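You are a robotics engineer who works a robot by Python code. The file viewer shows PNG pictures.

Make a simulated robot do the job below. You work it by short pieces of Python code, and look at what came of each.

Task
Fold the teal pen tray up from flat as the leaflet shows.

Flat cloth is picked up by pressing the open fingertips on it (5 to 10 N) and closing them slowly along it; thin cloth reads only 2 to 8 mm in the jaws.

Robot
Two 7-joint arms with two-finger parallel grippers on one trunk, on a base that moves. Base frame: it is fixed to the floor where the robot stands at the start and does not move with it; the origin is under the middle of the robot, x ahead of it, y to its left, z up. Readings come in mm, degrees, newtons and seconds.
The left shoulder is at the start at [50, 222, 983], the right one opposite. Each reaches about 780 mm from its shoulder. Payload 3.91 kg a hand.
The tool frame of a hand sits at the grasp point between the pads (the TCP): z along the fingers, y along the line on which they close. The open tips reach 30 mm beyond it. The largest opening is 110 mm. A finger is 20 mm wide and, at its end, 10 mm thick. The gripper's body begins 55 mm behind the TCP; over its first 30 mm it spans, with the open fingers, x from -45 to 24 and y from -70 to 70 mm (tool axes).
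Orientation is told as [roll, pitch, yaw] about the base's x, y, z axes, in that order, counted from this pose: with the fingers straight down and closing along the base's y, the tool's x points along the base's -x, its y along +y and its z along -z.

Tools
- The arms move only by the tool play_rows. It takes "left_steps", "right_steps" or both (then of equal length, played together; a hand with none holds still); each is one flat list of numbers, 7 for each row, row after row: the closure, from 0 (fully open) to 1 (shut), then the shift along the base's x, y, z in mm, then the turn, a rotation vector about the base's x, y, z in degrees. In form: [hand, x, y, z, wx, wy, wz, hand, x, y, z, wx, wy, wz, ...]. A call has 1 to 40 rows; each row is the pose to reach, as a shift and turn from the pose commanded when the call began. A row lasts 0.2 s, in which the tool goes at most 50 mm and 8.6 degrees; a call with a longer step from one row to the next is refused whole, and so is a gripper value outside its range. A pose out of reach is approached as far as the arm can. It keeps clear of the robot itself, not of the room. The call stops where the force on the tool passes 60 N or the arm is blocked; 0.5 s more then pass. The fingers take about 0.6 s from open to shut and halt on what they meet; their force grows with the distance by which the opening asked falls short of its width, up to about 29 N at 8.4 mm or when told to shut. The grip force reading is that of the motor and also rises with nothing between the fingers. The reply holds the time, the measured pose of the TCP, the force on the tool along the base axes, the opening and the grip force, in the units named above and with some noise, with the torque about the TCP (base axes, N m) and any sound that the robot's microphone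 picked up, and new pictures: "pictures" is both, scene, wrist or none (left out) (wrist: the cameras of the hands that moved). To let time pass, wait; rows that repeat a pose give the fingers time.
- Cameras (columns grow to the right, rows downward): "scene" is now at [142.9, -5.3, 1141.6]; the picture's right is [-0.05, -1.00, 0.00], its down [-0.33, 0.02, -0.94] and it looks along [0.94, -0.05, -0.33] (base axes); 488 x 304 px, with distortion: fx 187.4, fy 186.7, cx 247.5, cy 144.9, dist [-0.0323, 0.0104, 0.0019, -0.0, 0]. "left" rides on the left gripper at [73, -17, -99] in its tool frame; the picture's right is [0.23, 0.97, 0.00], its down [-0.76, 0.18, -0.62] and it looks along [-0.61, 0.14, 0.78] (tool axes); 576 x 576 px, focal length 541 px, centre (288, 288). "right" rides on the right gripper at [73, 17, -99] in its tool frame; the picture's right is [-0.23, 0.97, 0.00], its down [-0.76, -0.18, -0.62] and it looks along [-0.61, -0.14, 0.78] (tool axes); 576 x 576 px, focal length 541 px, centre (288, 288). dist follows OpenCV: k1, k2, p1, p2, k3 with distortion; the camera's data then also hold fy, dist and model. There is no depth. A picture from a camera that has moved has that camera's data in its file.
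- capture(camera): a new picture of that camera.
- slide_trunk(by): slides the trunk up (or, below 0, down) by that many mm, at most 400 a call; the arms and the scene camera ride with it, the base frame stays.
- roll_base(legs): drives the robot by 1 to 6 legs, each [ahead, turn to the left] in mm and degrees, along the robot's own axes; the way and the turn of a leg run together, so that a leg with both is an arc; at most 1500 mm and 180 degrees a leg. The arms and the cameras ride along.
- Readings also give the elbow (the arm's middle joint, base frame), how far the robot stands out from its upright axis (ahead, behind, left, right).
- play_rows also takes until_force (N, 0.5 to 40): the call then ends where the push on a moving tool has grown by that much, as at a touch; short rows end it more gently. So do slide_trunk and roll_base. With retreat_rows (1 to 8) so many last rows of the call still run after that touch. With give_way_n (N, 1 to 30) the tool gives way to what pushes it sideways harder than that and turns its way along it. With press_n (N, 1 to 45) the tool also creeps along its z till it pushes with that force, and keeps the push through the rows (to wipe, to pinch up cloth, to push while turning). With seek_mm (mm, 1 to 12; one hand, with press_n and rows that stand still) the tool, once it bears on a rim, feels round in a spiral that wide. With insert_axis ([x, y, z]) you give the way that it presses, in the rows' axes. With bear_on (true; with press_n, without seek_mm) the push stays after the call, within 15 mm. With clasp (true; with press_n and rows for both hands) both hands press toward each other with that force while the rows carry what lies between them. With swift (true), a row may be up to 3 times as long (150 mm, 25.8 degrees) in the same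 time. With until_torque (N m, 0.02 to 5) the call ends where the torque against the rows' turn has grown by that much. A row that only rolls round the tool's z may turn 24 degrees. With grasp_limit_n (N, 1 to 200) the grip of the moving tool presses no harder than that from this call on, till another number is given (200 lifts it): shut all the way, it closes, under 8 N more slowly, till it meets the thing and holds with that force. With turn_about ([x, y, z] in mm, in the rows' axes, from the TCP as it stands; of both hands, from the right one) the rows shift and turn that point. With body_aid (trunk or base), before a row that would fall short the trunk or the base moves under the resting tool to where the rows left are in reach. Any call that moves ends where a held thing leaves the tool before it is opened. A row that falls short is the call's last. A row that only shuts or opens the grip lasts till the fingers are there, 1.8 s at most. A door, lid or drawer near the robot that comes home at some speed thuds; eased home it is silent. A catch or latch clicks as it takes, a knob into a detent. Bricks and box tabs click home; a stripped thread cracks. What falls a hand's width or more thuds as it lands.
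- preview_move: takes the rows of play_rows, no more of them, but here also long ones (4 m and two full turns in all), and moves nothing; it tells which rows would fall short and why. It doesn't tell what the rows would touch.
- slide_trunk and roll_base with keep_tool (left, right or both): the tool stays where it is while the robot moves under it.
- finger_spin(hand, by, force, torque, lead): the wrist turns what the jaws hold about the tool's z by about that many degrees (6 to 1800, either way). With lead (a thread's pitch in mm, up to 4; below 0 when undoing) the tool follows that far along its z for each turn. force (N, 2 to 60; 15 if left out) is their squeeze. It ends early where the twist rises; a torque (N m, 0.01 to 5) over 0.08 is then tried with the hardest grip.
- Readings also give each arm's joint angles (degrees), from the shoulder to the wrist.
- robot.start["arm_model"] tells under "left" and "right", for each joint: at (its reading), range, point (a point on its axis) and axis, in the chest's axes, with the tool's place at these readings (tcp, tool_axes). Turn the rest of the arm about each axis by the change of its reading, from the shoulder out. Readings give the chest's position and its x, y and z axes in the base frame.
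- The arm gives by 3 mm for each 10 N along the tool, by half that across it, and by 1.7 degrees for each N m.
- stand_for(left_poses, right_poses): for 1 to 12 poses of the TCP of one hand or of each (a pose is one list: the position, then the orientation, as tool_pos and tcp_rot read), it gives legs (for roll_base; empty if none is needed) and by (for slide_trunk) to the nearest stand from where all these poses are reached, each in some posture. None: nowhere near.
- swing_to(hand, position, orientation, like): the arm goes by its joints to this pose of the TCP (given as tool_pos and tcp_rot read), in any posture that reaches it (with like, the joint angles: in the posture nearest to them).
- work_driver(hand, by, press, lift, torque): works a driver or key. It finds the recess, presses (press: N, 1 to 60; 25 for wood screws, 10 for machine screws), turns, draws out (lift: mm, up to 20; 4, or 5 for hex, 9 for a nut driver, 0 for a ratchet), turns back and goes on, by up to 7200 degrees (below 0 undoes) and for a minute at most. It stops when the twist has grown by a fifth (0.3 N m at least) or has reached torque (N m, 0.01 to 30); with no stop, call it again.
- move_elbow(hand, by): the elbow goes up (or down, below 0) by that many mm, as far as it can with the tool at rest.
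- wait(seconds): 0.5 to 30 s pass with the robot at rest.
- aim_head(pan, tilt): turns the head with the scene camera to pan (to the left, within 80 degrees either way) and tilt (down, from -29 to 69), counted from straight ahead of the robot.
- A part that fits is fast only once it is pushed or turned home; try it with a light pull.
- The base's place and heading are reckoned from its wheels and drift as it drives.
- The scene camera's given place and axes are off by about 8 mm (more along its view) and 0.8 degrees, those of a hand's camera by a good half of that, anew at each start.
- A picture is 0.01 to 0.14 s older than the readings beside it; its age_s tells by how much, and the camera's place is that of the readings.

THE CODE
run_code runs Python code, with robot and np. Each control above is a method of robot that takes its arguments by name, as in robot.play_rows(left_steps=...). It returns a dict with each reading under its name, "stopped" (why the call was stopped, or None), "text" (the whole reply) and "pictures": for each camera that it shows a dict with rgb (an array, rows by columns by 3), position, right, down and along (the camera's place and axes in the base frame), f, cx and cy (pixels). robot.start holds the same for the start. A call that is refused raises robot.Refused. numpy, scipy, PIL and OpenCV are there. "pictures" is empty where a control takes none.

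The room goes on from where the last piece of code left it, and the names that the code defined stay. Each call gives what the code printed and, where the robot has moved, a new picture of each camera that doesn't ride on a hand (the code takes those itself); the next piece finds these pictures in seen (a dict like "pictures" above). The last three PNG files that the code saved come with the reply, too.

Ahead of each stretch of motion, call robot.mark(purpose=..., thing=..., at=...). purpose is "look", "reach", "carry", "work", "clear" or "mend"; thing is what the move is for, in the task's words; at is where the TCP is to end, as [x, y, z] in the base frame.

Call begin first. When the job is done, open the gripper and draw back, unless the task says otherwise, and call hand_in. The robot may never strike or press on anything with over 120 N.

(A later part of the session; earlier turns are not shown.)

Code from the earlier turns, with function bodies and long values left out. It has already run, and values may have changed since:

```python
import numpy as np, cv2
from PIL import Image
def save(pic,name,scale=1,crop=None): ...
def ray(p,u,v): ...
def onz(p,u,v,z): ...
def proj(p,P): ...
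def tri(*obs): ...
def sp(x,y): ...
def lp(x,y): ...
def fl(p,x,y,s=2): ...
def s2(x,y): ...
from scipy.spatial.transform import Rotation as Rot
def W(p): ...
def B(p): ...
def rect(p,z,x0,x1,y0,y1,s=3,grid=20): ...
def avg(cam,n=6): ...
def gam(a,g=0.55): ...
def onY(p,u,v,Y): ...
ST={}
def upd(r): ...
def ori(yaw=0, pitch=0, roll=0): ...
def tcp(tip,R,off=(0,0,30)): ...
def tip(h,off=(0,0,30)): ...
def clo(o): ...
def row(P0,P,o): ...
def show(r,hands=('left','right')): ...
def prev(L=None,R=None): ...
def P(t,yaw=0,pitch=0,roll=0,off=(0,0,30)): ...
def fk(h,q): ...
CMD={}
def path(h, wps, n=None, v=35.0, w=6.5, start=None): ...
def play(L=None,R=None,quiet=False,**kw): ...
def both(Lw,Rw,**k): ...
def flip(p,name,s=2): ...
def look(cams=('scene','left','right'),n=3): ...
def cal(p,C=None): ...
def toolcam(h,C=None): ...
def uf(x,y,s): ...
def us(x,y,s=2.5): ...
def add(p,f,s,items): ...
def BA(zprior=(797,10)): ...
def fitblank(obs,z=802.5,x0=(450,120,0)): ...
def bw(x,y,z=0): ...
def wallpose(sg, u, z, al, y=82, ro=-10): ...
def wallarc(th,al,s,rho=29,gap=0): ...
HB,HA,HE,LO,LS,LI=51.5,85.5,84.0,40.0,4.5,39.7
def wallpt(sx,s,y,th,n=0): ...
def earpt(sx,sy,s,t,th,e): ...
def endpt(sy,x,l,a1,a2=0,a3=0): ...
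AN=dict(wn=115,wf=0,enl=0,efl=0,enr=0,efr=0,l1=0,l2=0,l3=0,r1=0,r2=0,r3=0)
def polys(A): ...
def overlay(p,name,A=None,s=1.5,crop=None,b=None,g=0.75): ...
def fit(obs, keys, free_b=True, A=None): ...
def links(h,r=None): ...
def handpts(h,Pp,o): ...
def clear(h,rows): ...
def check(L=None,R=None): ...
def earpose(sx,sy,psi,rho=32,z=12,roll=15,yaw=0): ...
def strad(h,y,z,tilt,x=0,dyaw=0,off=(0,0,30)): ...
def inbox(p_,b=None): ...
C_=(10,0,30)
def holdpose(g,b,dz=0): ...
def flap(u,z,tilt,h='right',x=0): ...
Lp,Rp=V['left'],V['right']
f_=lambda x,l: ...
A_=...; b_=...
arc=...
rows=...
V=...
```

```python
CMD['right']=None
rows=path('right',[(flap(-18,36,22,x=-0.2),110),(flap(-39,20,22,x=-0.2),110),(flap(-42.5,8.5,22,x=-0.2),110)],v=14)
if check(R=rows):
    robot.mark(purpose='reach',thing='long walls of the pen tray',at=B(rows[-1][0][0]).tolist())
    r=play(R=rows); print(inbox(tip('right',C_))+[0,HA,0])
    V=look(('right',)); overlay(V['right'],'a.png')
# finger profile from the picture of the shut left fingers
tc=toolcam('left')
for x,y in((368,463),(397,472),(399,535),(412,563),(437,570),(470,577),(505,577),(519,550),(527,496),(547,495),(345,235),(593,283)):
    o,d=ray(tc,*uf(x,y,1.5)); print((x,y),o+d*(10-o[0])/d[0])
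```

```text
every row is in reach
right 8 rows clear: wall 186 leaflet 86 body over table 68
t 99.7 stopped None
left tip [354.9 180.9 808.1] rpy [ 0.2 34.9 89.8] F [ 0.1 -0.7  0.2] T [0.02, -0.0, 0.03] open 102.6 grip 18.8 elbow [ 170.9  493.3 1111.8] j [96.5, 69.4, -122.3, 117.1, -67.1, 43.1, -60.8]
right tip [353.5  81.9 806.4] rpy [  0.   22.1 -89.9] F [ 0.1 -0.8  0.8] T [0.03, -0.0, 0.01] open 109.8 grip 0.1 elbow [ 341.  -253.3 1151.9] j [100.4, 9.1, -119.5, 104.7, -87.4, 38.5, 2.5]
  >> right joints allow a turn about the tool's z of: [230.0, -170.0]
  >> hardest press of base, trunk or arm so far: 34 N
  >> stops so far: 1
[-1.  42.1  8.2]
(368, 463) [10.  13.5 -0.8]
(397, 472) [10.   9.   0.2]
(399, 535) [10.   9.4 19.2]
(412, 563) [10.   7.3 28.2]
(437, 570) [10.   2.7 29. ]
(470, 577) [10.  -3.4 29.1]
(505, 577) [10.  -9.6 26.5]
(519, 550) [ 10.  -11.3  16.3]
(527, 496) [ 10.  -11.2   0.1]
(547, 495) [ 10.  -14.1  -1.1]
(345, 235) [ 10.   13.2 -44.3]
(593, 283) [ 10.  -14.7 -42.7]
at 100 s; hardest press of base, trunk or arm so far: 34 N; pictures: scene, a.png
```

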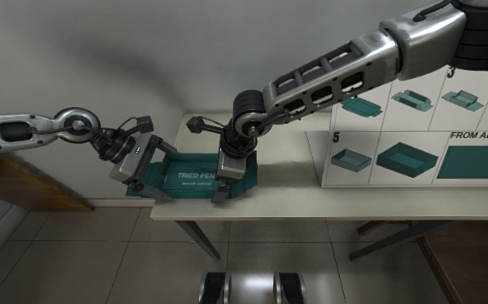

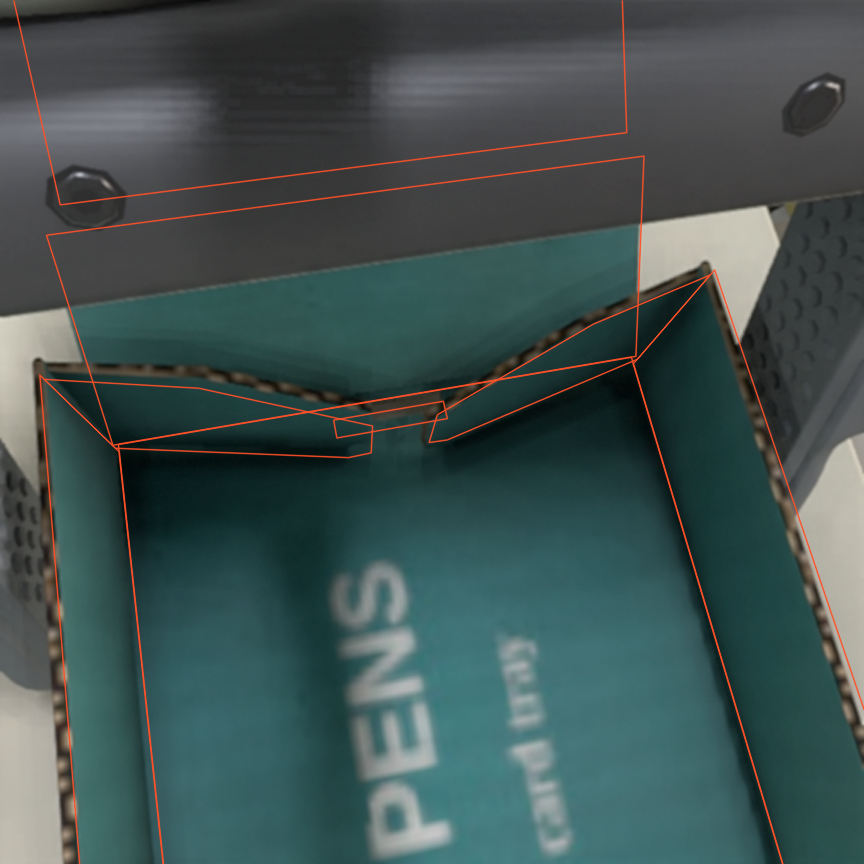

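```python
CMD['right']=CMD['left']=None
Pr=(ST['right'][0]+[1.2,0,-0.3],ST['right'][1])
robot.mark(purpose='work',thing='long walls of the pen tray',at=B(Pr[0]).tolist())
r=play([(ST['left'],97)]*2+[(ST['left'],110)]*2,[(Pr,97)]*4,grasp_limit_n=22)
BX=np.array([354.8,134.2,0.]); XO=24
def roller(h,u,z,beta,g,ref='Q',x=None):
    sy=1 if h=='left' else -1
    R=Rot.from_euler('z',BX[2],degrees=True).as_matrix()@ori(roll=-sy*beta)
    off={'Q':(0,-sy*(g/2+4),24),'T':(0,0,30),'pad':(0,-sy*g/2,30)}[ref]
    return (tcp(bw(XO if x is None else x,sy*(HA+u),z),R,off),R)
def phase1(th,s=12,gap=0,bmax=35):
    be=min(bmax,(90-th)*0.55); t=np.radians(th); b=np.radians(be)
    Q=84.5*np.array([np.cos(t),np.sin(t)])-s*np.array([np.sin(b),np.cos(b)])+(6.5+gap)*np.array([np.cos(b),-np.sin(b)])
    return Q[0],Q[1],be
CMD['left']=None
wps=[(strad('left',62,50,33),110),(strad('left',110,62,30,dyaw=-25),70),(roller('left',100,28,28,36),36),(roller('left',*phase1(0,gap=5),36),36)]
rows=path('left',wps,v=28,w=7)
arc=[(roller('left',*phase1(th),36),36) for th in(0,6,14,23,33,43,53,63,72,81,90)]
check(rows+arc)
```

```text
t 100.8 stopped None
left tip [355.  181.1 808.1] rpy [ 0.2 34.9 90.1] F [0.1 0.5 0.2] T [-0.01, 0.03, 0.0] open 109.8 grip 0.1 elbow [ 170.9  493.3 1111.8] j [96.5, 69.4, -122.3, 117.1, -67.2, 43.0, -60.7]
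right tip [353.6  82.6 808.1] rpy [ -0.1  22.1 -89.9] F [ 0.3  0.1 -0.5] T [0.01, 0.01, 0.05] open 102.5 grip 17.3 elbow [ 342.6 -253.5 1151.9] j [100.3, 9.1, -119.3, 104.5, -87.1, 38.7, 2.1]
  >> left joints allow a turn about the tool's z of: [110.0, -240.0]
  >> right joints allow a turn about the tool's z of: [230.0, -170.0]
  >> hardest press of base, trunk or arm so far: 34 N
  >> stops so far: 1
every row is in reach
left 32 rows clear: wall 150 leaflet 344 body over table 4
at 101 s; hardest press of base, trunk or arm so far: 34 N; pictures: scene
```

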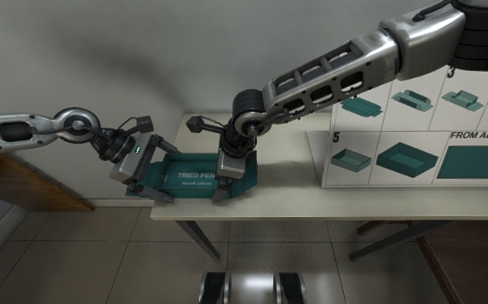

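```python
robot.mark(purpose='reach',thing='left end wall of the pen tray',at=B(rows[-1][0][0]).tolist())
r=play(L=rows); print(inbox(tip('left',(0,-22,24)))-[0,HA,0],phase1(0,gap=5))
AN.update(enl=86,efl=86)
V=look(); overlay(V['left'],'a.png'); overlay(V['scene'],'c.png',s=5,crop=(60,110,300,235))
```

```text
Traceback (most recent call last):
  File "code56", line 2, in <module>
    r=play(L=rows); print(inbox(tip('left',(0,-22,24)))-[0,HA,0],phase1(0,gap=5))
  File "code14", line 20, in play
    r=upd(robot.play_rows(**kw))
          ~~~~~~~~~~~~~~~^^^^^^
Refused: row 12 steps farther than a row can; nothing moved
at 101 s; hardest press of base, trunk or arm so far: 34 N; pictures: scene
```

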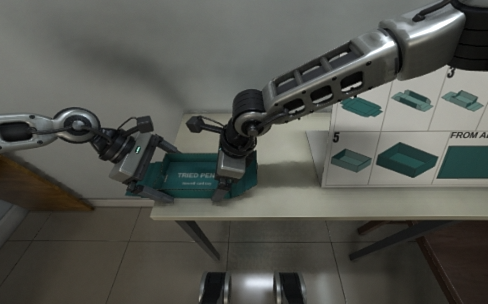

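```python
rows=path('left',wps,v=28,w=6.2)
print(len(rows))
r=play(L=rows); print(inbox(tip('left',(0,-22,24)))-[0,HA,0],phase1(0,gap=5))
AN.update(enl=86,efl=86)
V=look(); overlay(V['left'],'a.png'); overlay(V['scene'],'c.png',s=5,crop=(60,110,300,235))
```

```text
23
t 106.5 stopped None
left tip [379.9 323.2 769.2] rpy [-35.   -0.3  -0.4] F [0.6 0.4 0.5] T [0.04, 0.01, 0.02] open 36.8 grip 0.1 elbow [ 93.8 478.3 958.7] j [8.8, 60.5, -12.5, 93.5, -84.5, 84.4, -172.9]
right tip [353.5  82.7 808. ] rpy [ -0.1  22.1 -89.8] F [ 0.4  0.5 -0.3] T [-0.06, 0.03, 0.02] open 102.5 grip 16.6 elbow [ 342.6 -253.5 1151.9] j [100.6, 9.0, -119.4, 104.5, -86.8, 38.6, 2.0]
  >> left joints allow a turn about the tool's z of: [0.0, -340.0]
  >> hardest press of base, trunk or arm so far: 34 N
  >> stops so far: 1
[ 24.9  89.  -15.2] (np.float64(87.03733127311085), np.float64(-16.425953549504932), 35)
at 107 s; hardest press of base, trunk or arm so far: 34 N; pictures: scene, a.png, c.png
```

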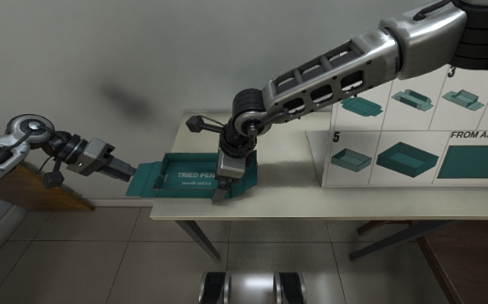

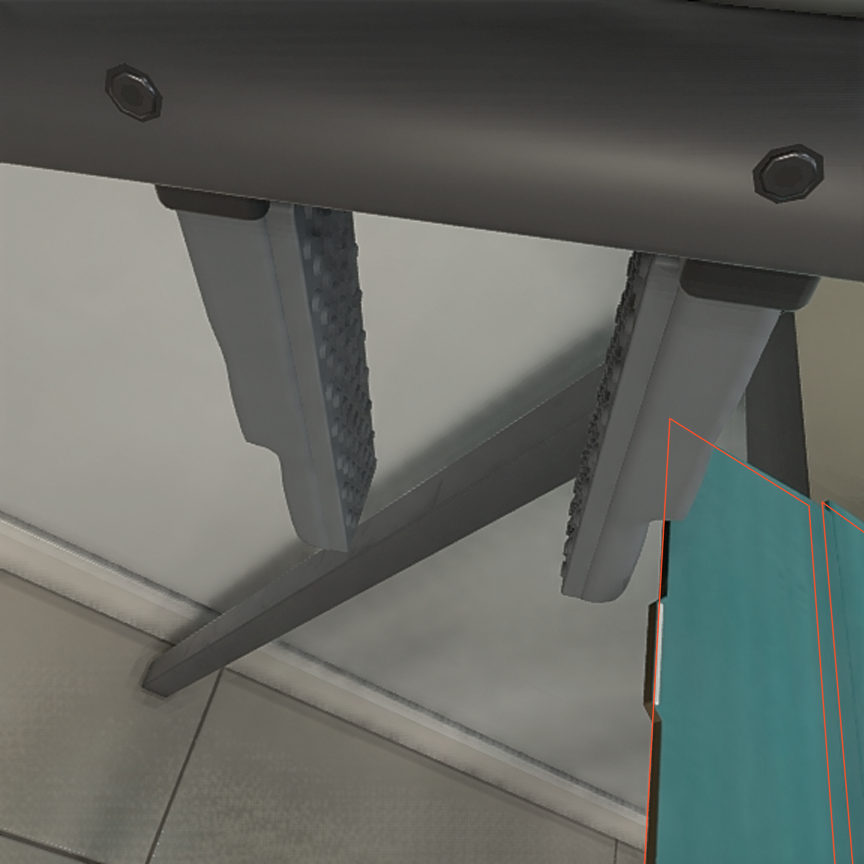

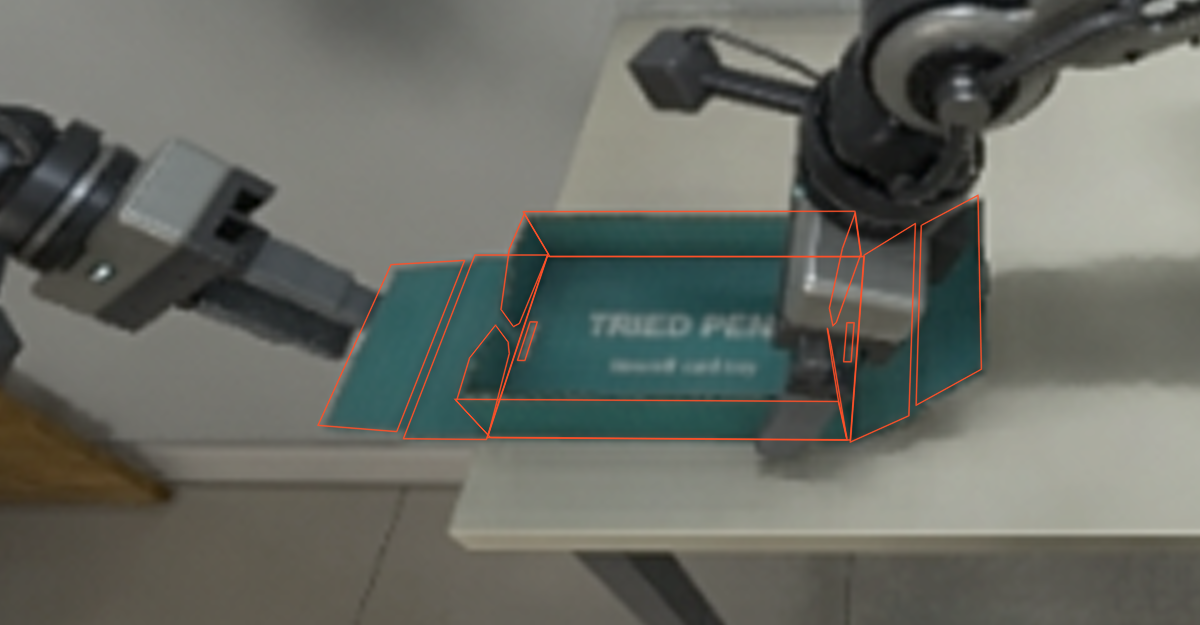

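```python
CMD['left']=None
arc=[(roller('left',*phase1(th),36),36) for th in(0,6,14,23,33,43,53,63,72,81,90)]
if check(arc+[(roller('left',-9,43,0,36,'T'),36),(roller('left',-9,8,0,24,'T'),24)]):
    robot.mark(purpose='work',thing='left end wall of the pen tray',at=B(arc[-1][0][0]).tolist())
    r=play(L=arc[:7]); print(inbox(tip('left',(0,-22,24)))-[0,HA,0],phase1(53))
    AN.update(l1=53)
    V=look(); overlay(V['left'],'a.png'); overlay(V['scene'],'c.png',s=7,crop=(100,120,260,220))
```

```text
every row is in reach
left 13 rows clear: wall 185 leaflet 319 body over table 7
t 108.5 stopped None
left tip [377.7 291.1 844.6] rpy [-20.2   0.1   0.4] F [ 0.6  0.6 -0.6] T [0.01, -0.01, 0.0] open 36.4 grip 0.0 elbow [120.8 485.9 987.2] j [23.2, 63.6, -19.2, 111.2, -93.0, 93.9, -148.3]
right tip [353.4  82.4 807.9] rpy [ -0.1  22.  -89.8] F [-0.4 -1.   0.8] T [-0.04, -0.05, 0.04] open 102.5 grip 16.6 elbow [ 342.6 -253.5 1151.9] j [100.6, 9.0, -119.4, 104.6, -86.8, 38.7, 1.9]
  >> left joints allow a turn about the tool's z of: [20.0, -320.0]
  >> hardest press of base, trunk or arm so far: 34 N
  >> stops so far: 1
[23.  52.9 55.9] (np.float64(52.774629497876525), np.float64(53.9732698881934), 20.35)
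at 108 s; hardest press of base, trunk or arm so far: 34 N; pictures: scene, a.png, c.png
```

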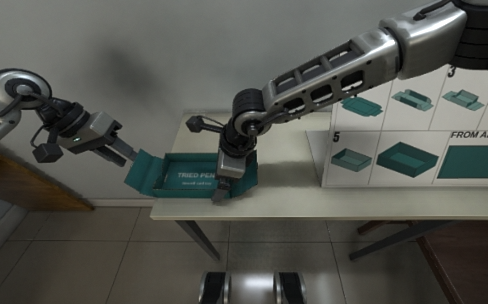

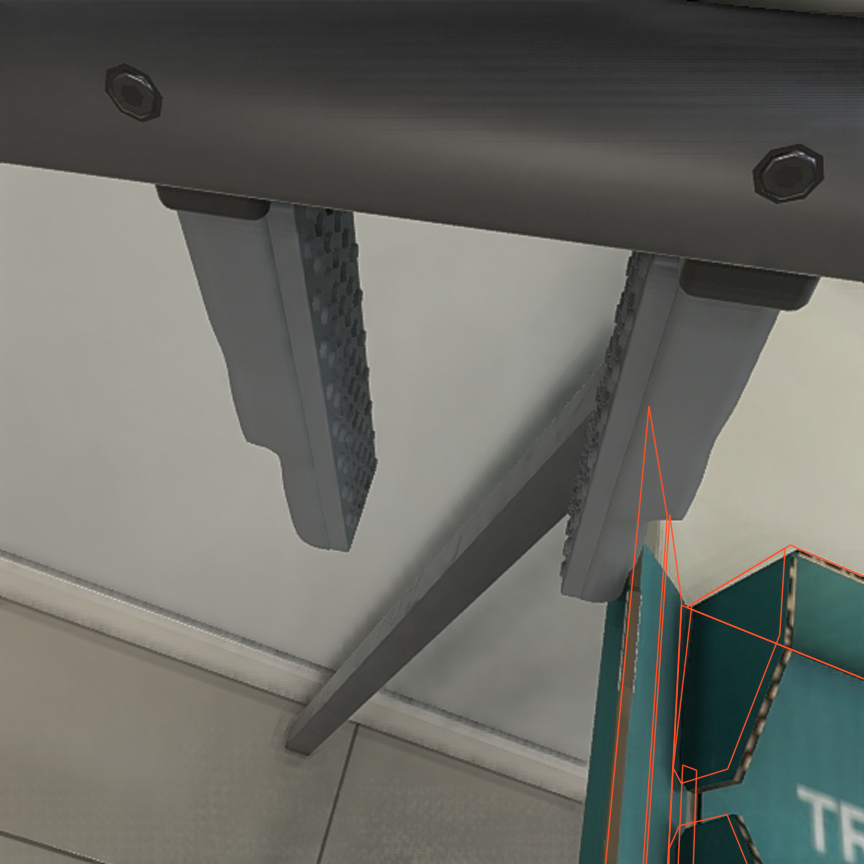

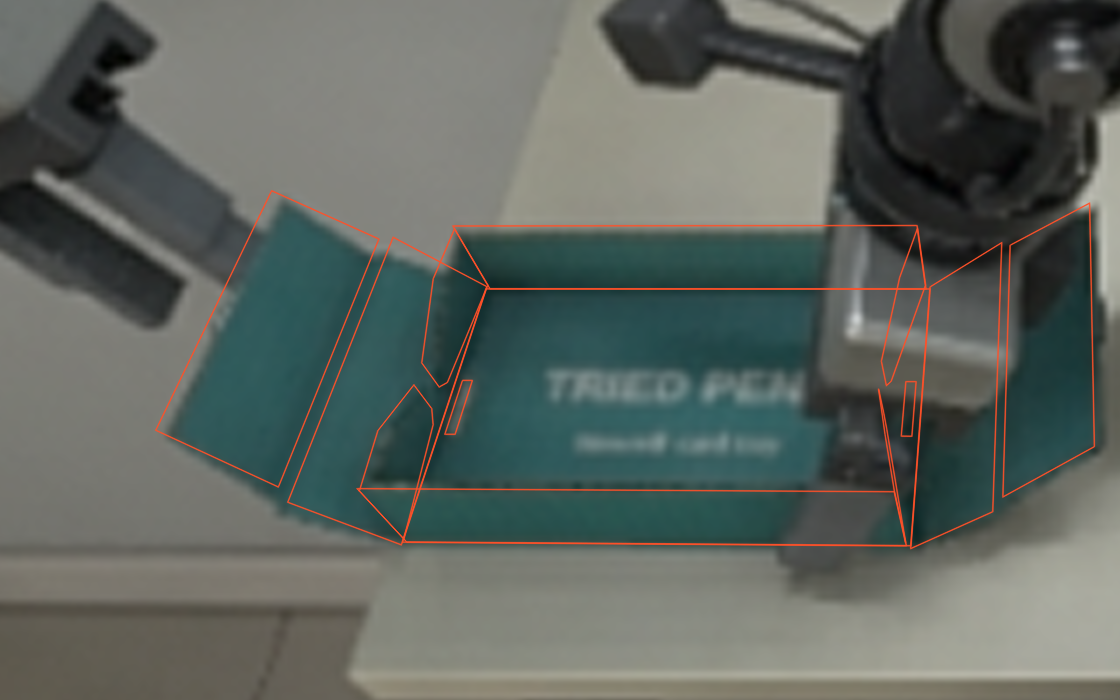

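```python
Lp,Sp=V['left'],V['scene']
f_=lambda x,l:(lambda A:endpt(1,x,l,A['l1'],A['l2'],A['l2']))
def sc(x,y,s=7,c=(100,120)): return np.array([c[0]+x/s-.5,c[1]+y/s-.5])
AN.update(l1=36,l2=17)
b_,A_=fit([(Sp,f_(46.2,84.5),sc(284,200)),(Sp,f_(-46.2,84.5),sc(172,432)),(Sp,f_(-52.5,41),sc(279,511)),(Lp,f_(46.2,84.5),uf(645,545,1.5)),(Lp,f_(0,86),uf(629,636,1.5)),(Lp,lambda A:wallpt(1,40,84,90),uf(793,550,1.5)),(Lp,f_(52.5,0),uf(684,605,1.5)),(Sp,lambda A:wallpt(1,40,84,90),sc(455,233))],['l1','l2'])
A_['l3']=A_['l2']
for l in(40,44.5,84.5): print(endpt(1,0,l,A_['l1'],A_['l2'],A_['l3'])-[0,HA,0])
print('Q',inbox(tip('left',(0,-22,24)),b_)-[0,HA,0])
overlay(Lp,'a.png',A=A_,b=b_,s=3,crop=(330,280,576,576))
```

```text
box [336.3 146.4 -12.9] {'l1': -5.5, 'l2': 56.6} res [ 25.1   7.7  12.9   5.2 -11.1   1.5 -11.8  34.   15.9 -22.2  -1.6  -0.4  -1.8  -0.6   0.1  -1.5]
[ 0.  39.8 -3.9]
[ 0.  42.6 -0.4]
[ 0.  30.5 37.8]
Q [12.2 46.7 55.9]
at 108 s; hardest press of base, trunk or arm so far: 34 N; pictures: a.png
```

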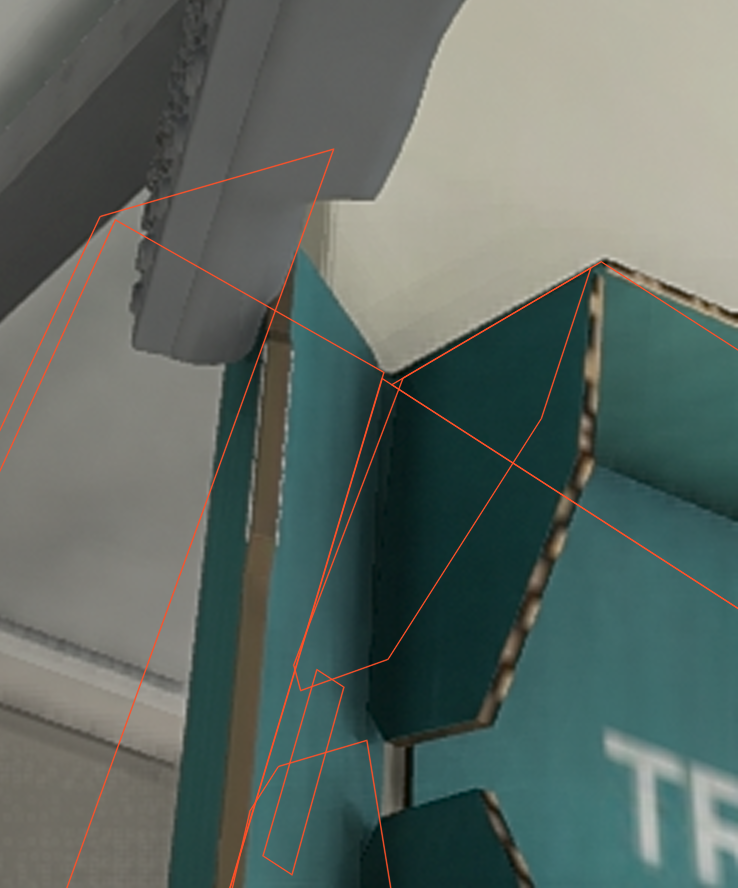

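```python
b_,A_=fit([(Sp,f_(46.2,84.5),sc(284,200)),(Sp,f_(-46.2,84.5),sc(172,432)),(Sp,f_(-52.5,41),sc(279,511)),(Lp,f_(0,86),uf(629,636,1.5)),(Lp,lambda A:wallpt(1,40,84,90),uf(793,550,1.5)),(Lp,f_(52.5,0),uf(684,605,1.5)),(Sp,lambda A:wallpt(1,40,84,90),sc(455,233))],['l1','l2'])
A_['l3']=A_['l2']
for l in(40,44.5,84.5): print(endpt(1,0,l,A_['l1'],A_['l2'],A_['l3'])-[0,HA,0])
print('Q',inbox(tip('left',(0,-22,24)),b_)-[0,HA,0])
overlay(Lp,'a.png',A=A_,b=b_,s=3,crop=(330,280,576,576)); overlay(Sp,'c.png',s=9,crop=(110,135,200,210),A=A_,b=b_)
```

```text
box [353.2 133.8  -0.9] {'l1': 37.0, 'l2': 15.6} res [-0.7 -1.8 -2.6  0.1 -2.4 -0.1 -0.1 -1.4 -1.   1.5 -0.9  0.6  0.1 -1.9]
[ 0.  31.9 24.1]
[ 0.  34.7 27.6]
[ 0.  49.5 64.8]
Q [22.5 53.7 55.9]
at 108 s; hardest press of base, trunk or arm so far: 34 N; pictures: a.png, c.png
```

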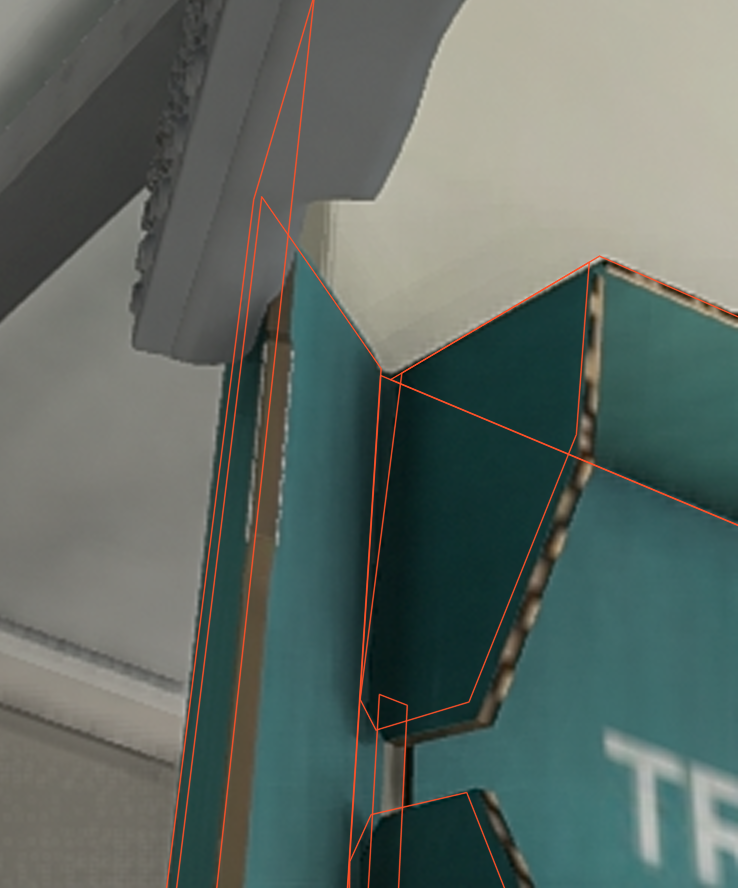

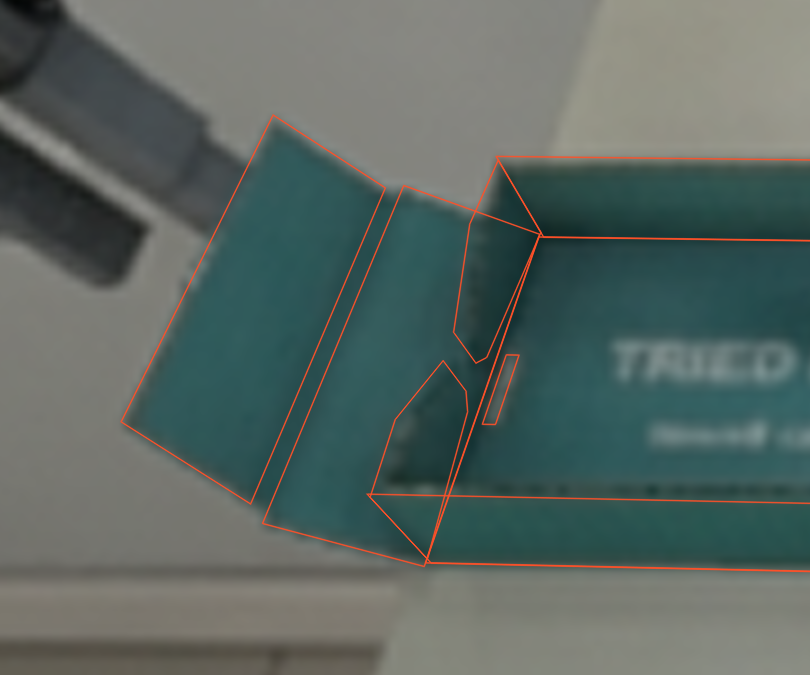

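```python
from scipy.optimize import minimize
import matplotlib
```

```text
Traceback (most recent call last):
  File "code61", line 2, in <module>
    import matplotlib
ModuleNotFoundError: No module named 'matplotlib'
at 108 s; hardest press of base, trunk or arm so far: 34 N; pictures: none, as the robot has not moved
```

```python
from scipy.optimize import minimize
LL=np.r_[np.arange(0,40,.5),np.arange(40,44.5,.5),np.arange(44.5,84.6,.5)]
def chain(c):
    a=np.cumsum(c); d=np.stack([np.cos(a),np.sin(a)],1)
    return np.minimum(LL,40)[:,None]*d[0]+np.clip(LL-40,0,4.5)[:,None]*d[1]+np.maximum(LL-44.5,0)[:,None]*d[2]
def loc(X,F):
    O,be,g=F[:2],np.radians(F[2]),F[3]; D=X-O
    return D@[np.cos(be),-np.sin(be)],D@[np.sin(be),np.cos(be)]
def sdf1(a,b):
    # a: 0 at pad .. 10 at back, b: up from tip
    r=np.where(a>5,5.,0.3); qx=np.abs(a-5)-5+r; qy=-b+r
    return np.hypot(np.maximum(qx,0),np.maximum(qy,0))+np.minimum(np.maximum(qx,qy),0)-r
def fing(X,F):
    a,b=loc(X,F); return [(a,b),(-F[3]-a,b)]
def sim(keys,c0,cmax0,mu,step=1.0):
    keys=np.array(keys,float); seg=np.maximum(np.abs(np.diff(keys,axis=0)).max(1)/step,1).astype(int)
    c=np.radians(c0); cm=np.radians(cmax0); out=[]; Fp=keys[0]; N=[(0,0),(0,0)]; k=40.
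    for i,n in enumerate(seg):
        for j in range(1,n+1):
            F=keys[i]+(keys[i+1]-keys[i])*j/n; prevl=fing(chain(c),Fp)
            for it in range(2):
                def E(x):
                    X=chain(x); e=np.sum(np.where(x>cm,0.5*k*x**2-0.25*k*cm**2,k*(x-cm/2)**2))+2e4*max(x[0]-np.radians(92),0)**2+5*max(1-X[-1,1],0)**2
                    for f,(a,b) in enumerate(fing(X,F)):
                        e+=5*max(1-sdf1(a,b).min(),0)**2
                        if N[f][0]>0:
                            m=N[f][1]; e+=mu*N[f][0]*np.sqrt((a[m]-prevl[f][0][m])**2+(b[m]-prevl[f][1][m])**2+1e-3)
                    return e
                x=minimize(E,c,method='Nelder-Mead',options=dict(xatol=1e-4,fatol=1e-4,initial_simplex=np.vstack([c,c+0.01*np.eye(3)]))).x
                Nn=[]
                for f,(a,b) in enumerate(fing(chain(x),F)):
                    s=sdf1(a,b); m=int(s.argmin()); Nn.append((0.5*N[f][0]+0.5*10*max(1-s[m],0),m))
                N=Nn
            c=x; cm=np.maximum(cm,c); Fp=F
        out.append((F.copy(),c.copy(),[(round(n_,1),LL[m]) for n_,m in N]))
    return out
def draw(outs,name):
    rows=[]
    for out in outs:
        ims=[]
        for F,c,N in out:
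            im=np.full((240,200,3),255,np.uint8); T=lambda X:np.round(np.c_[(X[:,0]+45)*1.5,220-X[:,1]*1.5]).astype(np.int32)
            cv2.polylines(im,[T(np.array([[-45,0],[0,0]]))],False,(0,120,120),2); cv2.polylines(im,[T(chain(c))],False,(0,120,120),2)
            be=np.radians(F[2]); e1=np.array([np.cos(be),-np.sin(be)]); e2=np.array([np.sin(be),np.cos(be)])
            sh=np.array([[0,80],[0,0],[5,0],[8.5,1.5],[10,5],[10,30],[14,30],[14,80]])
            for s_,o_ in((1,0),(-1,-F[3])): cv2.polylines(im,[T(F[:2]+(o_+s_*sh[:,:1])*e1+sh[:,1:]*e2)],False,(60,60,60),1)
            cv2.putText(im,'%d %d'%(np.degrees(c[0]),np.degrees(c[1]+c[2])),(5,15),0,.5,(0,0,0)); ims.append(im)
        rows.append(np.hstack(ims))
    Image.fromarray(np.vstack(rows)).save(name)
keys=[(89.2,36.6,20,36),(62,32,27,36),(42,27,33,36),(22,25,35,36),(2,25,33,34),(2,24,15,30),(2,16,0,24),(2,6,0,22)]
import time; t_=time.time()
outs=[sim(keys,[37,15.5,15.5],[37,15.5,15.5],mu,step=1.5) for mu in(0.4,1.0)]
for o in outs:
    for F,c,N in o: print(F,np.degrees(c),N)
draw(outs,'a.png'); print(time.time()-t_)
```

```text
[62. 32. 27. 36.] [43.8 35.2 30.9] [(0.0, np.float64(44.5)), (np.float64(0.9), np.float64(67.0))]
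[42. 27. 33. 36.] [56.4 46.7 38.9] [(0.0, np.float64(40.0)), (np.float64(1.3), np.float64(62.5))]
[22. 25. 35. 36.] [78.9 51.3 39.2] [(0.0, np.float64(29.0)), (np.float64(2.2), np.float64(57.0))]
[ 2. 25. 33. 34.] [87.1 49.6 43.8] [(np.float64(1.1), np.float64(25.0)), (np.float64(1.2), np.float64(70.0))]
[ 2. 24. 15. 30.] [87.2 62.  55.1] [(np.float64(1.0), np.float64(24.5)), (np.float64(1.4), np.float64(71.5))]
[ 2. 16.  0. 24.] [88.4 77.2 68.9] [(np.float64(1.0), np.float64(40.0)), (np.float64(1.5), np.float64(76.0))]
[ 2.  6.  0. 22.] [88.4 81.8 75.3] [(np.float64(1.1), np.float64(40.0)), (np.float64(1.4), np.float64(83.0))]
[62. 32. 27. 36.] [37.3 40.1 36.2] [(0.0, np.float64(44.5)), (np.float64(0.8), np.float64(71.0))]
[42. 27. 33. 36.] [50.3 49.6 43. ] [(0.0, np.float64(40.0)), (np.float64(1.1), np.float64(67.0))]
[22. 25. 35. 36.] [73.  53.4 43.2] [(0.0, np.float64(30.5)), (np.float64(1.6), np.float64(61.5))]
[ 2. 25. 33. 34.] [92.  48.9 39.2] [(0.0, np.float64(25.0)), (np.float64(1.2), np.float64(66.0))]
[ 2. 24. 15. 30.] [92.  63.6 51.2] [(0.0, np.float64(24.0)), (np.float64(1.5), np.float64(68.0))]
[ 2. 16.  0. 24.] [88.5 79.1 66.9] [(np.float64(0.5), np.float64(40.0)), (np.float64(1.6), np.float64(75.5))]
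[ 2.  6.  0. 22.] [88.4 83.5 73.5] [(np.float64(0.8), np.float64(40.0)), (np.float64(1.4), np.float64(82.5))]
14.508211612701416
at 108 s; hardest press of base, trunk or arm so far: 34 N; pictures: a.png
```

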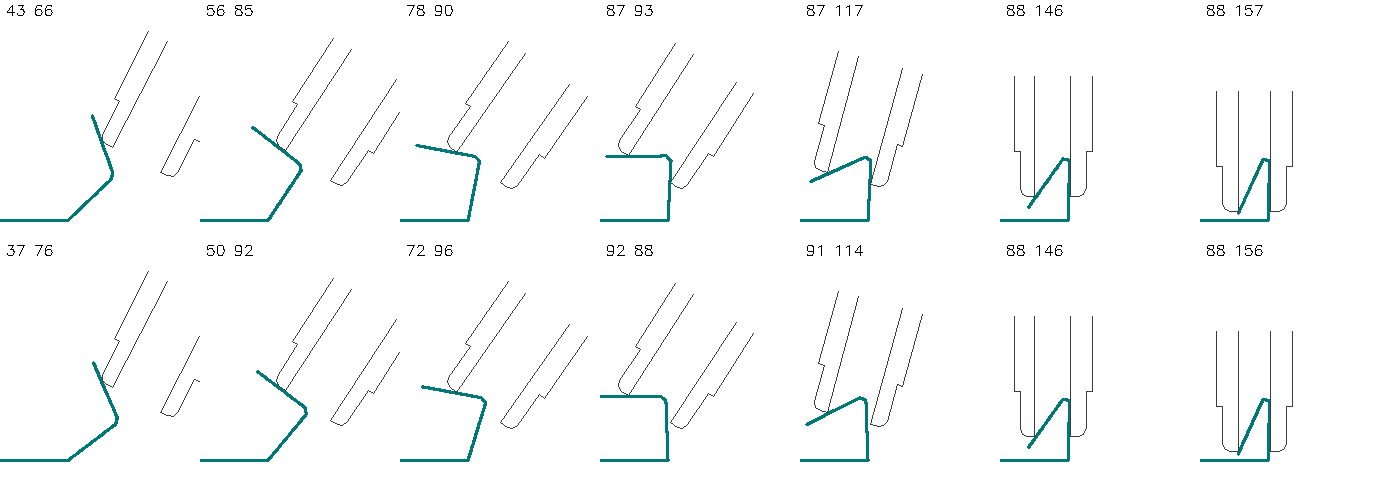

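```python
def rollO(h,u,z,beta,g,x=None):
    sy=1 if h=='left' else -1
    R=Rot.from_euler('z',BX[2],degrees=True).as_matrix()@ori(roll=-sy*beta)
    return ((tcp(bw(XO if x is None else x,sy*(HA+u),z),R,(0,sy*g/2,30)),R),g)
k1=[(84,38,21,30),(74,36,24,30),(62,34,27,30),(51,31.5,30,30),(40,29,33,30),(29,27.5,34,30),(19,27,34,30),(10,27,34,30),(4.5,27,33,30),(2.5,27,33,30)]
k2=[(2.5,27,27,23),(2.5,26,20,23),(2.5,23.5,13,23),(2.5,20,6,23),(2.5,16,0,23),(2.5,11,0,23),(2.5,8,0,23)]
outs=[sim([(89.2,36.6,20,36)]+k1[1::2]+k2[::2],[37,15.5,15.5],[37,15.5,15.5],mu,step=1.5) for mu in(0.4,1.0)]
for o in outs: print([(np.round(np.degrees([c[0],c[1]+c[2]])).tolist(),float(N[1][1])) for F,c,N in o])
CMD['left']=None; BX=np.array([354.5,134.2,-0.2])
rows=[rollO('left',*k) for k in k1]
if check(rows+[rollO('left',*k) for k in k2]):
    robot.mark(purpose='work',thing='left end wall of the pen tray',at=B(rows[-1][0][0]).tolist())
    r=play(L=rows); print(inbox(tip('left',(0,15,30)))-[0,HA,0])
    AN.update(l1=88,l2=48,l3=45,enl=90,efl=90)
    V=look(); overlay(V['left'],'a.png'); overlay(V['scene'],'c.png',s=7,crop=(100,120,260,220))
```

```text
[([37.0, 44.0], 72.5), ([47.0, 73.0], 63.5), ([65.0, 96.0], 55.5), ([90.0, 88.0], 56.0), ([89.0, 91.0], 64.5), ([86.0, 112.0], 62.0), ([86.0, 131.0], 67.5), ([88.0, 148.0], 75.0), ([88.0, 155.0], 81.5)]
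[([33.0, 53.0], 74.5), ([38.0, 85.0], 69.5), ([57.0, 103.0], 61.5), ([82.0, 97.0], 61.5), ([92.0, 88.0], 62.5), ([86.0, 113.0], 62.0), ([89.0, 131.0], 65.5), ([88.0, 148.0], 75.0), ([88.0, 155.0], 81.5)]
every row is in reach
left 17 rows clear: wall 185 leaflet 318 body over table 75
t 110.7 stopped None
left tip [378.4 208.2 837.4] rpy [-33.4  -0.1  -0.2] F [0.3 2.6 2.9] T [-0.04, 0.01, 0.03] open 29.6 grip 0.0 elbow [133.  463.6 944.5] j [21.4, 54.7, -20.0, 112.9, -90.9, 87.8, -144.9]
right tip [354.9  82.4 807.6] rpy [ -0.1  21.9 -90. ] F [ 0.  -2.8  0.1] T [-0.18, -0.01, -0.06] open 102.5 grip 16.9 elbow [ 340.8 -252.3 1151.1] j [100.8, 9.0, -119.4, 104.6, -86.7, 38.9, 2.2]
  >> left joints allow a turn about the tool's z of: [20.0, -320.0]
  >> hardest press of base, trunk or arm so far: 34 N
  >> stops so far: 1
[23.6  1.1 27.1]
at 111 s; hardest press of base, trunk or arm so far: 34 N; pictures: scene, a.png, c.png
```

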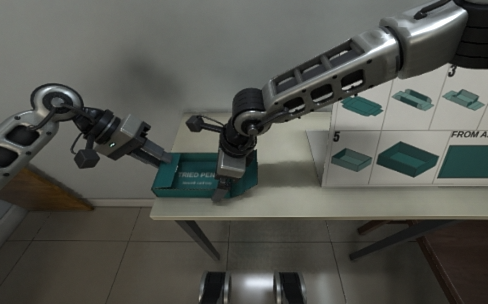

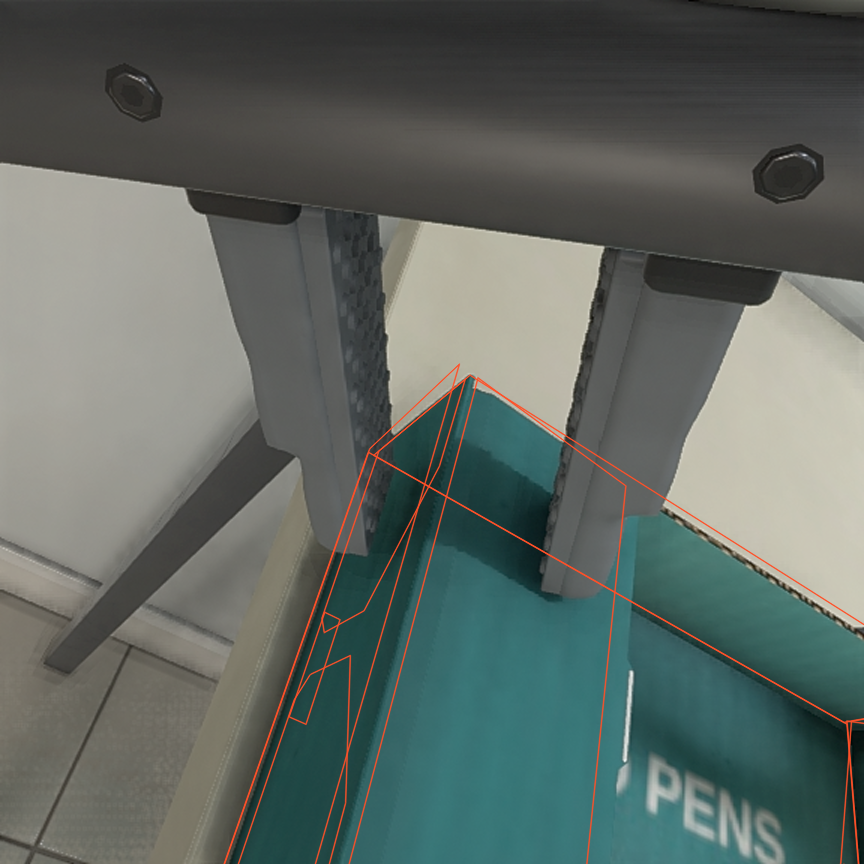

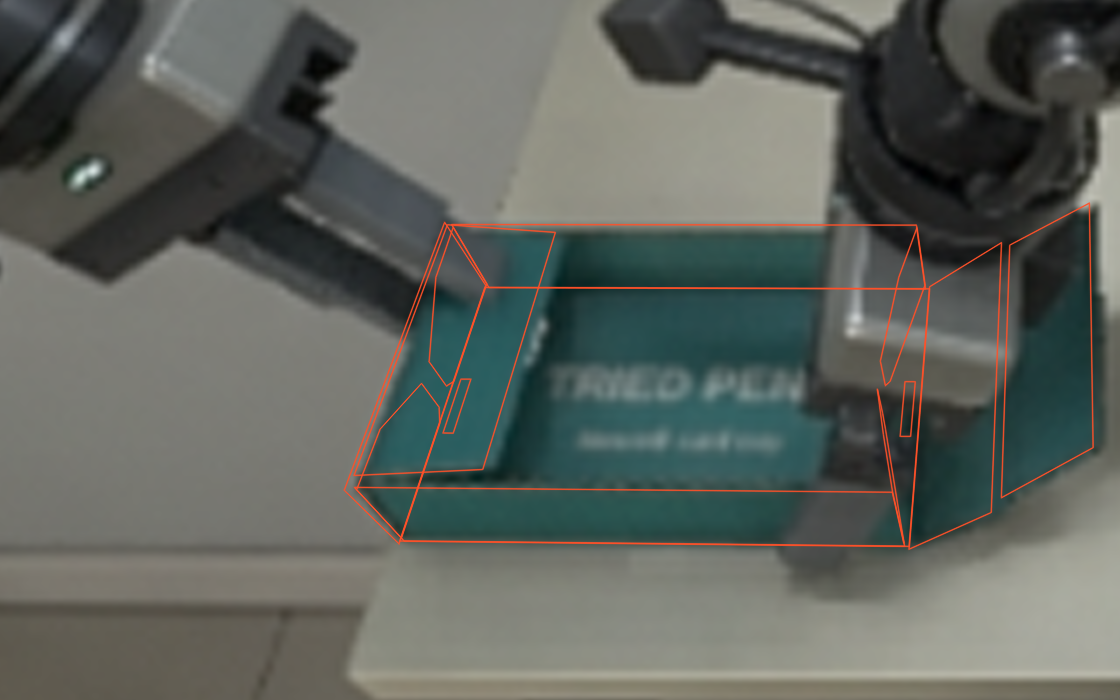

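```python
rows=[rollO('left',*k) for k in k2]
robot.mark(purpose='work',thing='left inner wall of the pen tray',at=B(rows[-1][0][0]).tolist())
r=play(L=rows); print(inbox(tip('left',(0,11.5,30)))-[0,HA,0])
AN.update(l1=88,l2=80,l3=74)
V=look(); overlay(V['left'],'a.png'); overlay(V['scene'],'c.png',s=7,crop=(100,120,260,220))
```

```text
t 112.4 stopped None
left tip [378.5 208.3 807.7] rpy [-0.1  0.  -0.2] F [-0.7  0.2  0.7] T [-0.02, 0.02, -0.03] open 22.9 grip 0.8 elbow [208.6 434.5 971.5] j [46.8, 49.4, -53.7, 117.4, -113.6, 102.3, -123.4]
right tip [353.9  81.2 807.8] rpy [  0.1  22.1 -89.9] F [ 0.3 -0.1  0.1] T [0.02, -0.02, -0.01] open 102.5 grip 17.0 elbow [ 341.8 -253.9 1150.2] j [100.6, 9.0, -119.4, 104.5, -86.8, 38.7, 2.0]
  >> left joints allow a turn about the tool's z of: [50.0, -300.0]
  >> hardest press of base, trunk or arm so far: 34 N
  >> stops so far: 1
[23.7  0.2  5.7]
at 112 s; hardest press of base, trunk or arm so far: 34 N; pictures: scene, a.png, c.png
```

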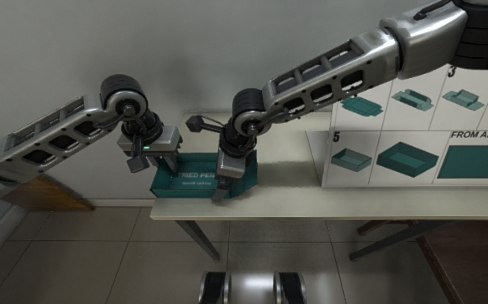

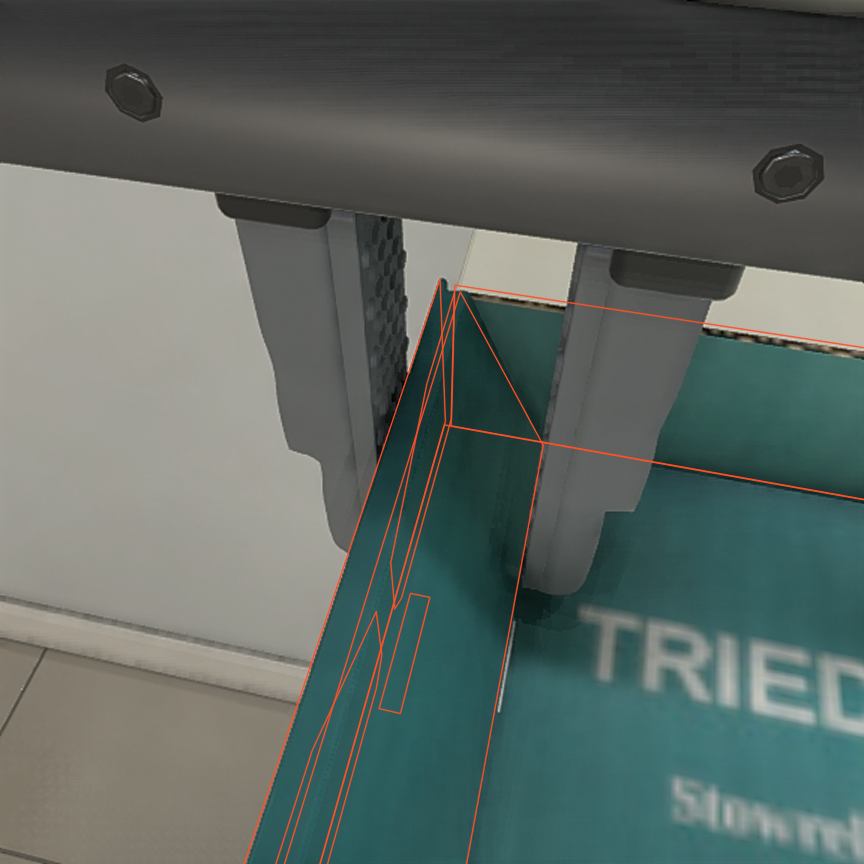

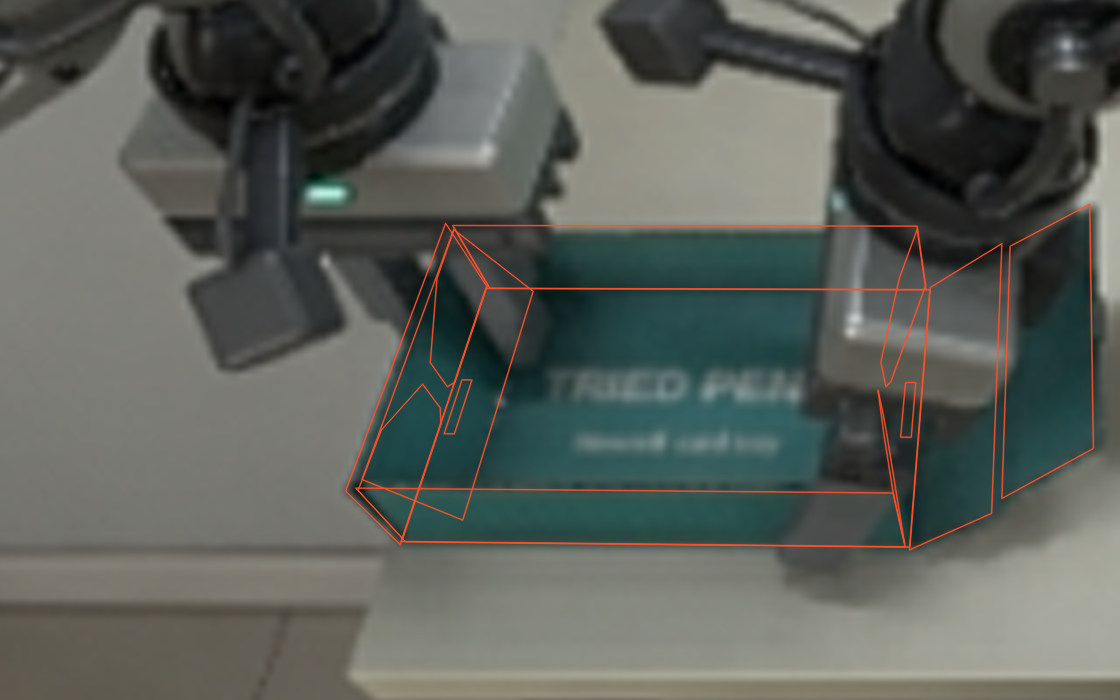

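```python
CMD['left']=None; P0=ST['left']
rows=[((P0[0]+[0,d,0.3],P0[1]),g) for d,g in((3,16),(6,10),(8.5,2),(9,2),(9,2),(9,2))]
robot.mark(purpose='work',thing='left inner wall of the pen tray',at=B(rows[-1][0][0]).tolist())
r=play(L=rows,grasp_limit_n=15); print(inbox(tip('left'))-[0,HA,0])
AN.update(l1=90,l2=90,l3=90)
V=look(); overlay(V['left'],'a.png'); flip(V['left'],'b.png',2); overlay(V['scene'],'c.png',s=7,crop=(100,120,260,220))
```

```text
t 114.0 stopped None
left tip [378.9 217.4 807.5] rpy [-0.2  0.  -0.4] F [ 0.4 -2.8  0.6] T [0.0, -0.04, 0.02] open 5.9 grip 14.8 elbow [205.1 444.1 975.9] j [46.3, 50.9, -53.2, 117.6, -113.1, 101.7, -124.7]
right tip [353.   82.3 807.1] rpy [ -0.1  22.4 -89.8] F [ 0.2  3.3 -0.2] T [0.02, -0.02, 0.04] open 102.5 grip 16.8 elbow [ 341.2 -253.  1145.9] j [100.5, 9.0, -119.3, 104.5, -86.7, 38.6, 1.9]
  >> left joints allow a turn about the tool's z of: [50.0, -300.0]
  >> hardest press of base, trunk or arm so far: 34 N
  >> stops so far: 1
[24.1 -2.2  5.5]
at 114 s; hardest press of base, trunk or arm so far: 34 N; pictures: scene, a.png, b.png, c.png
```

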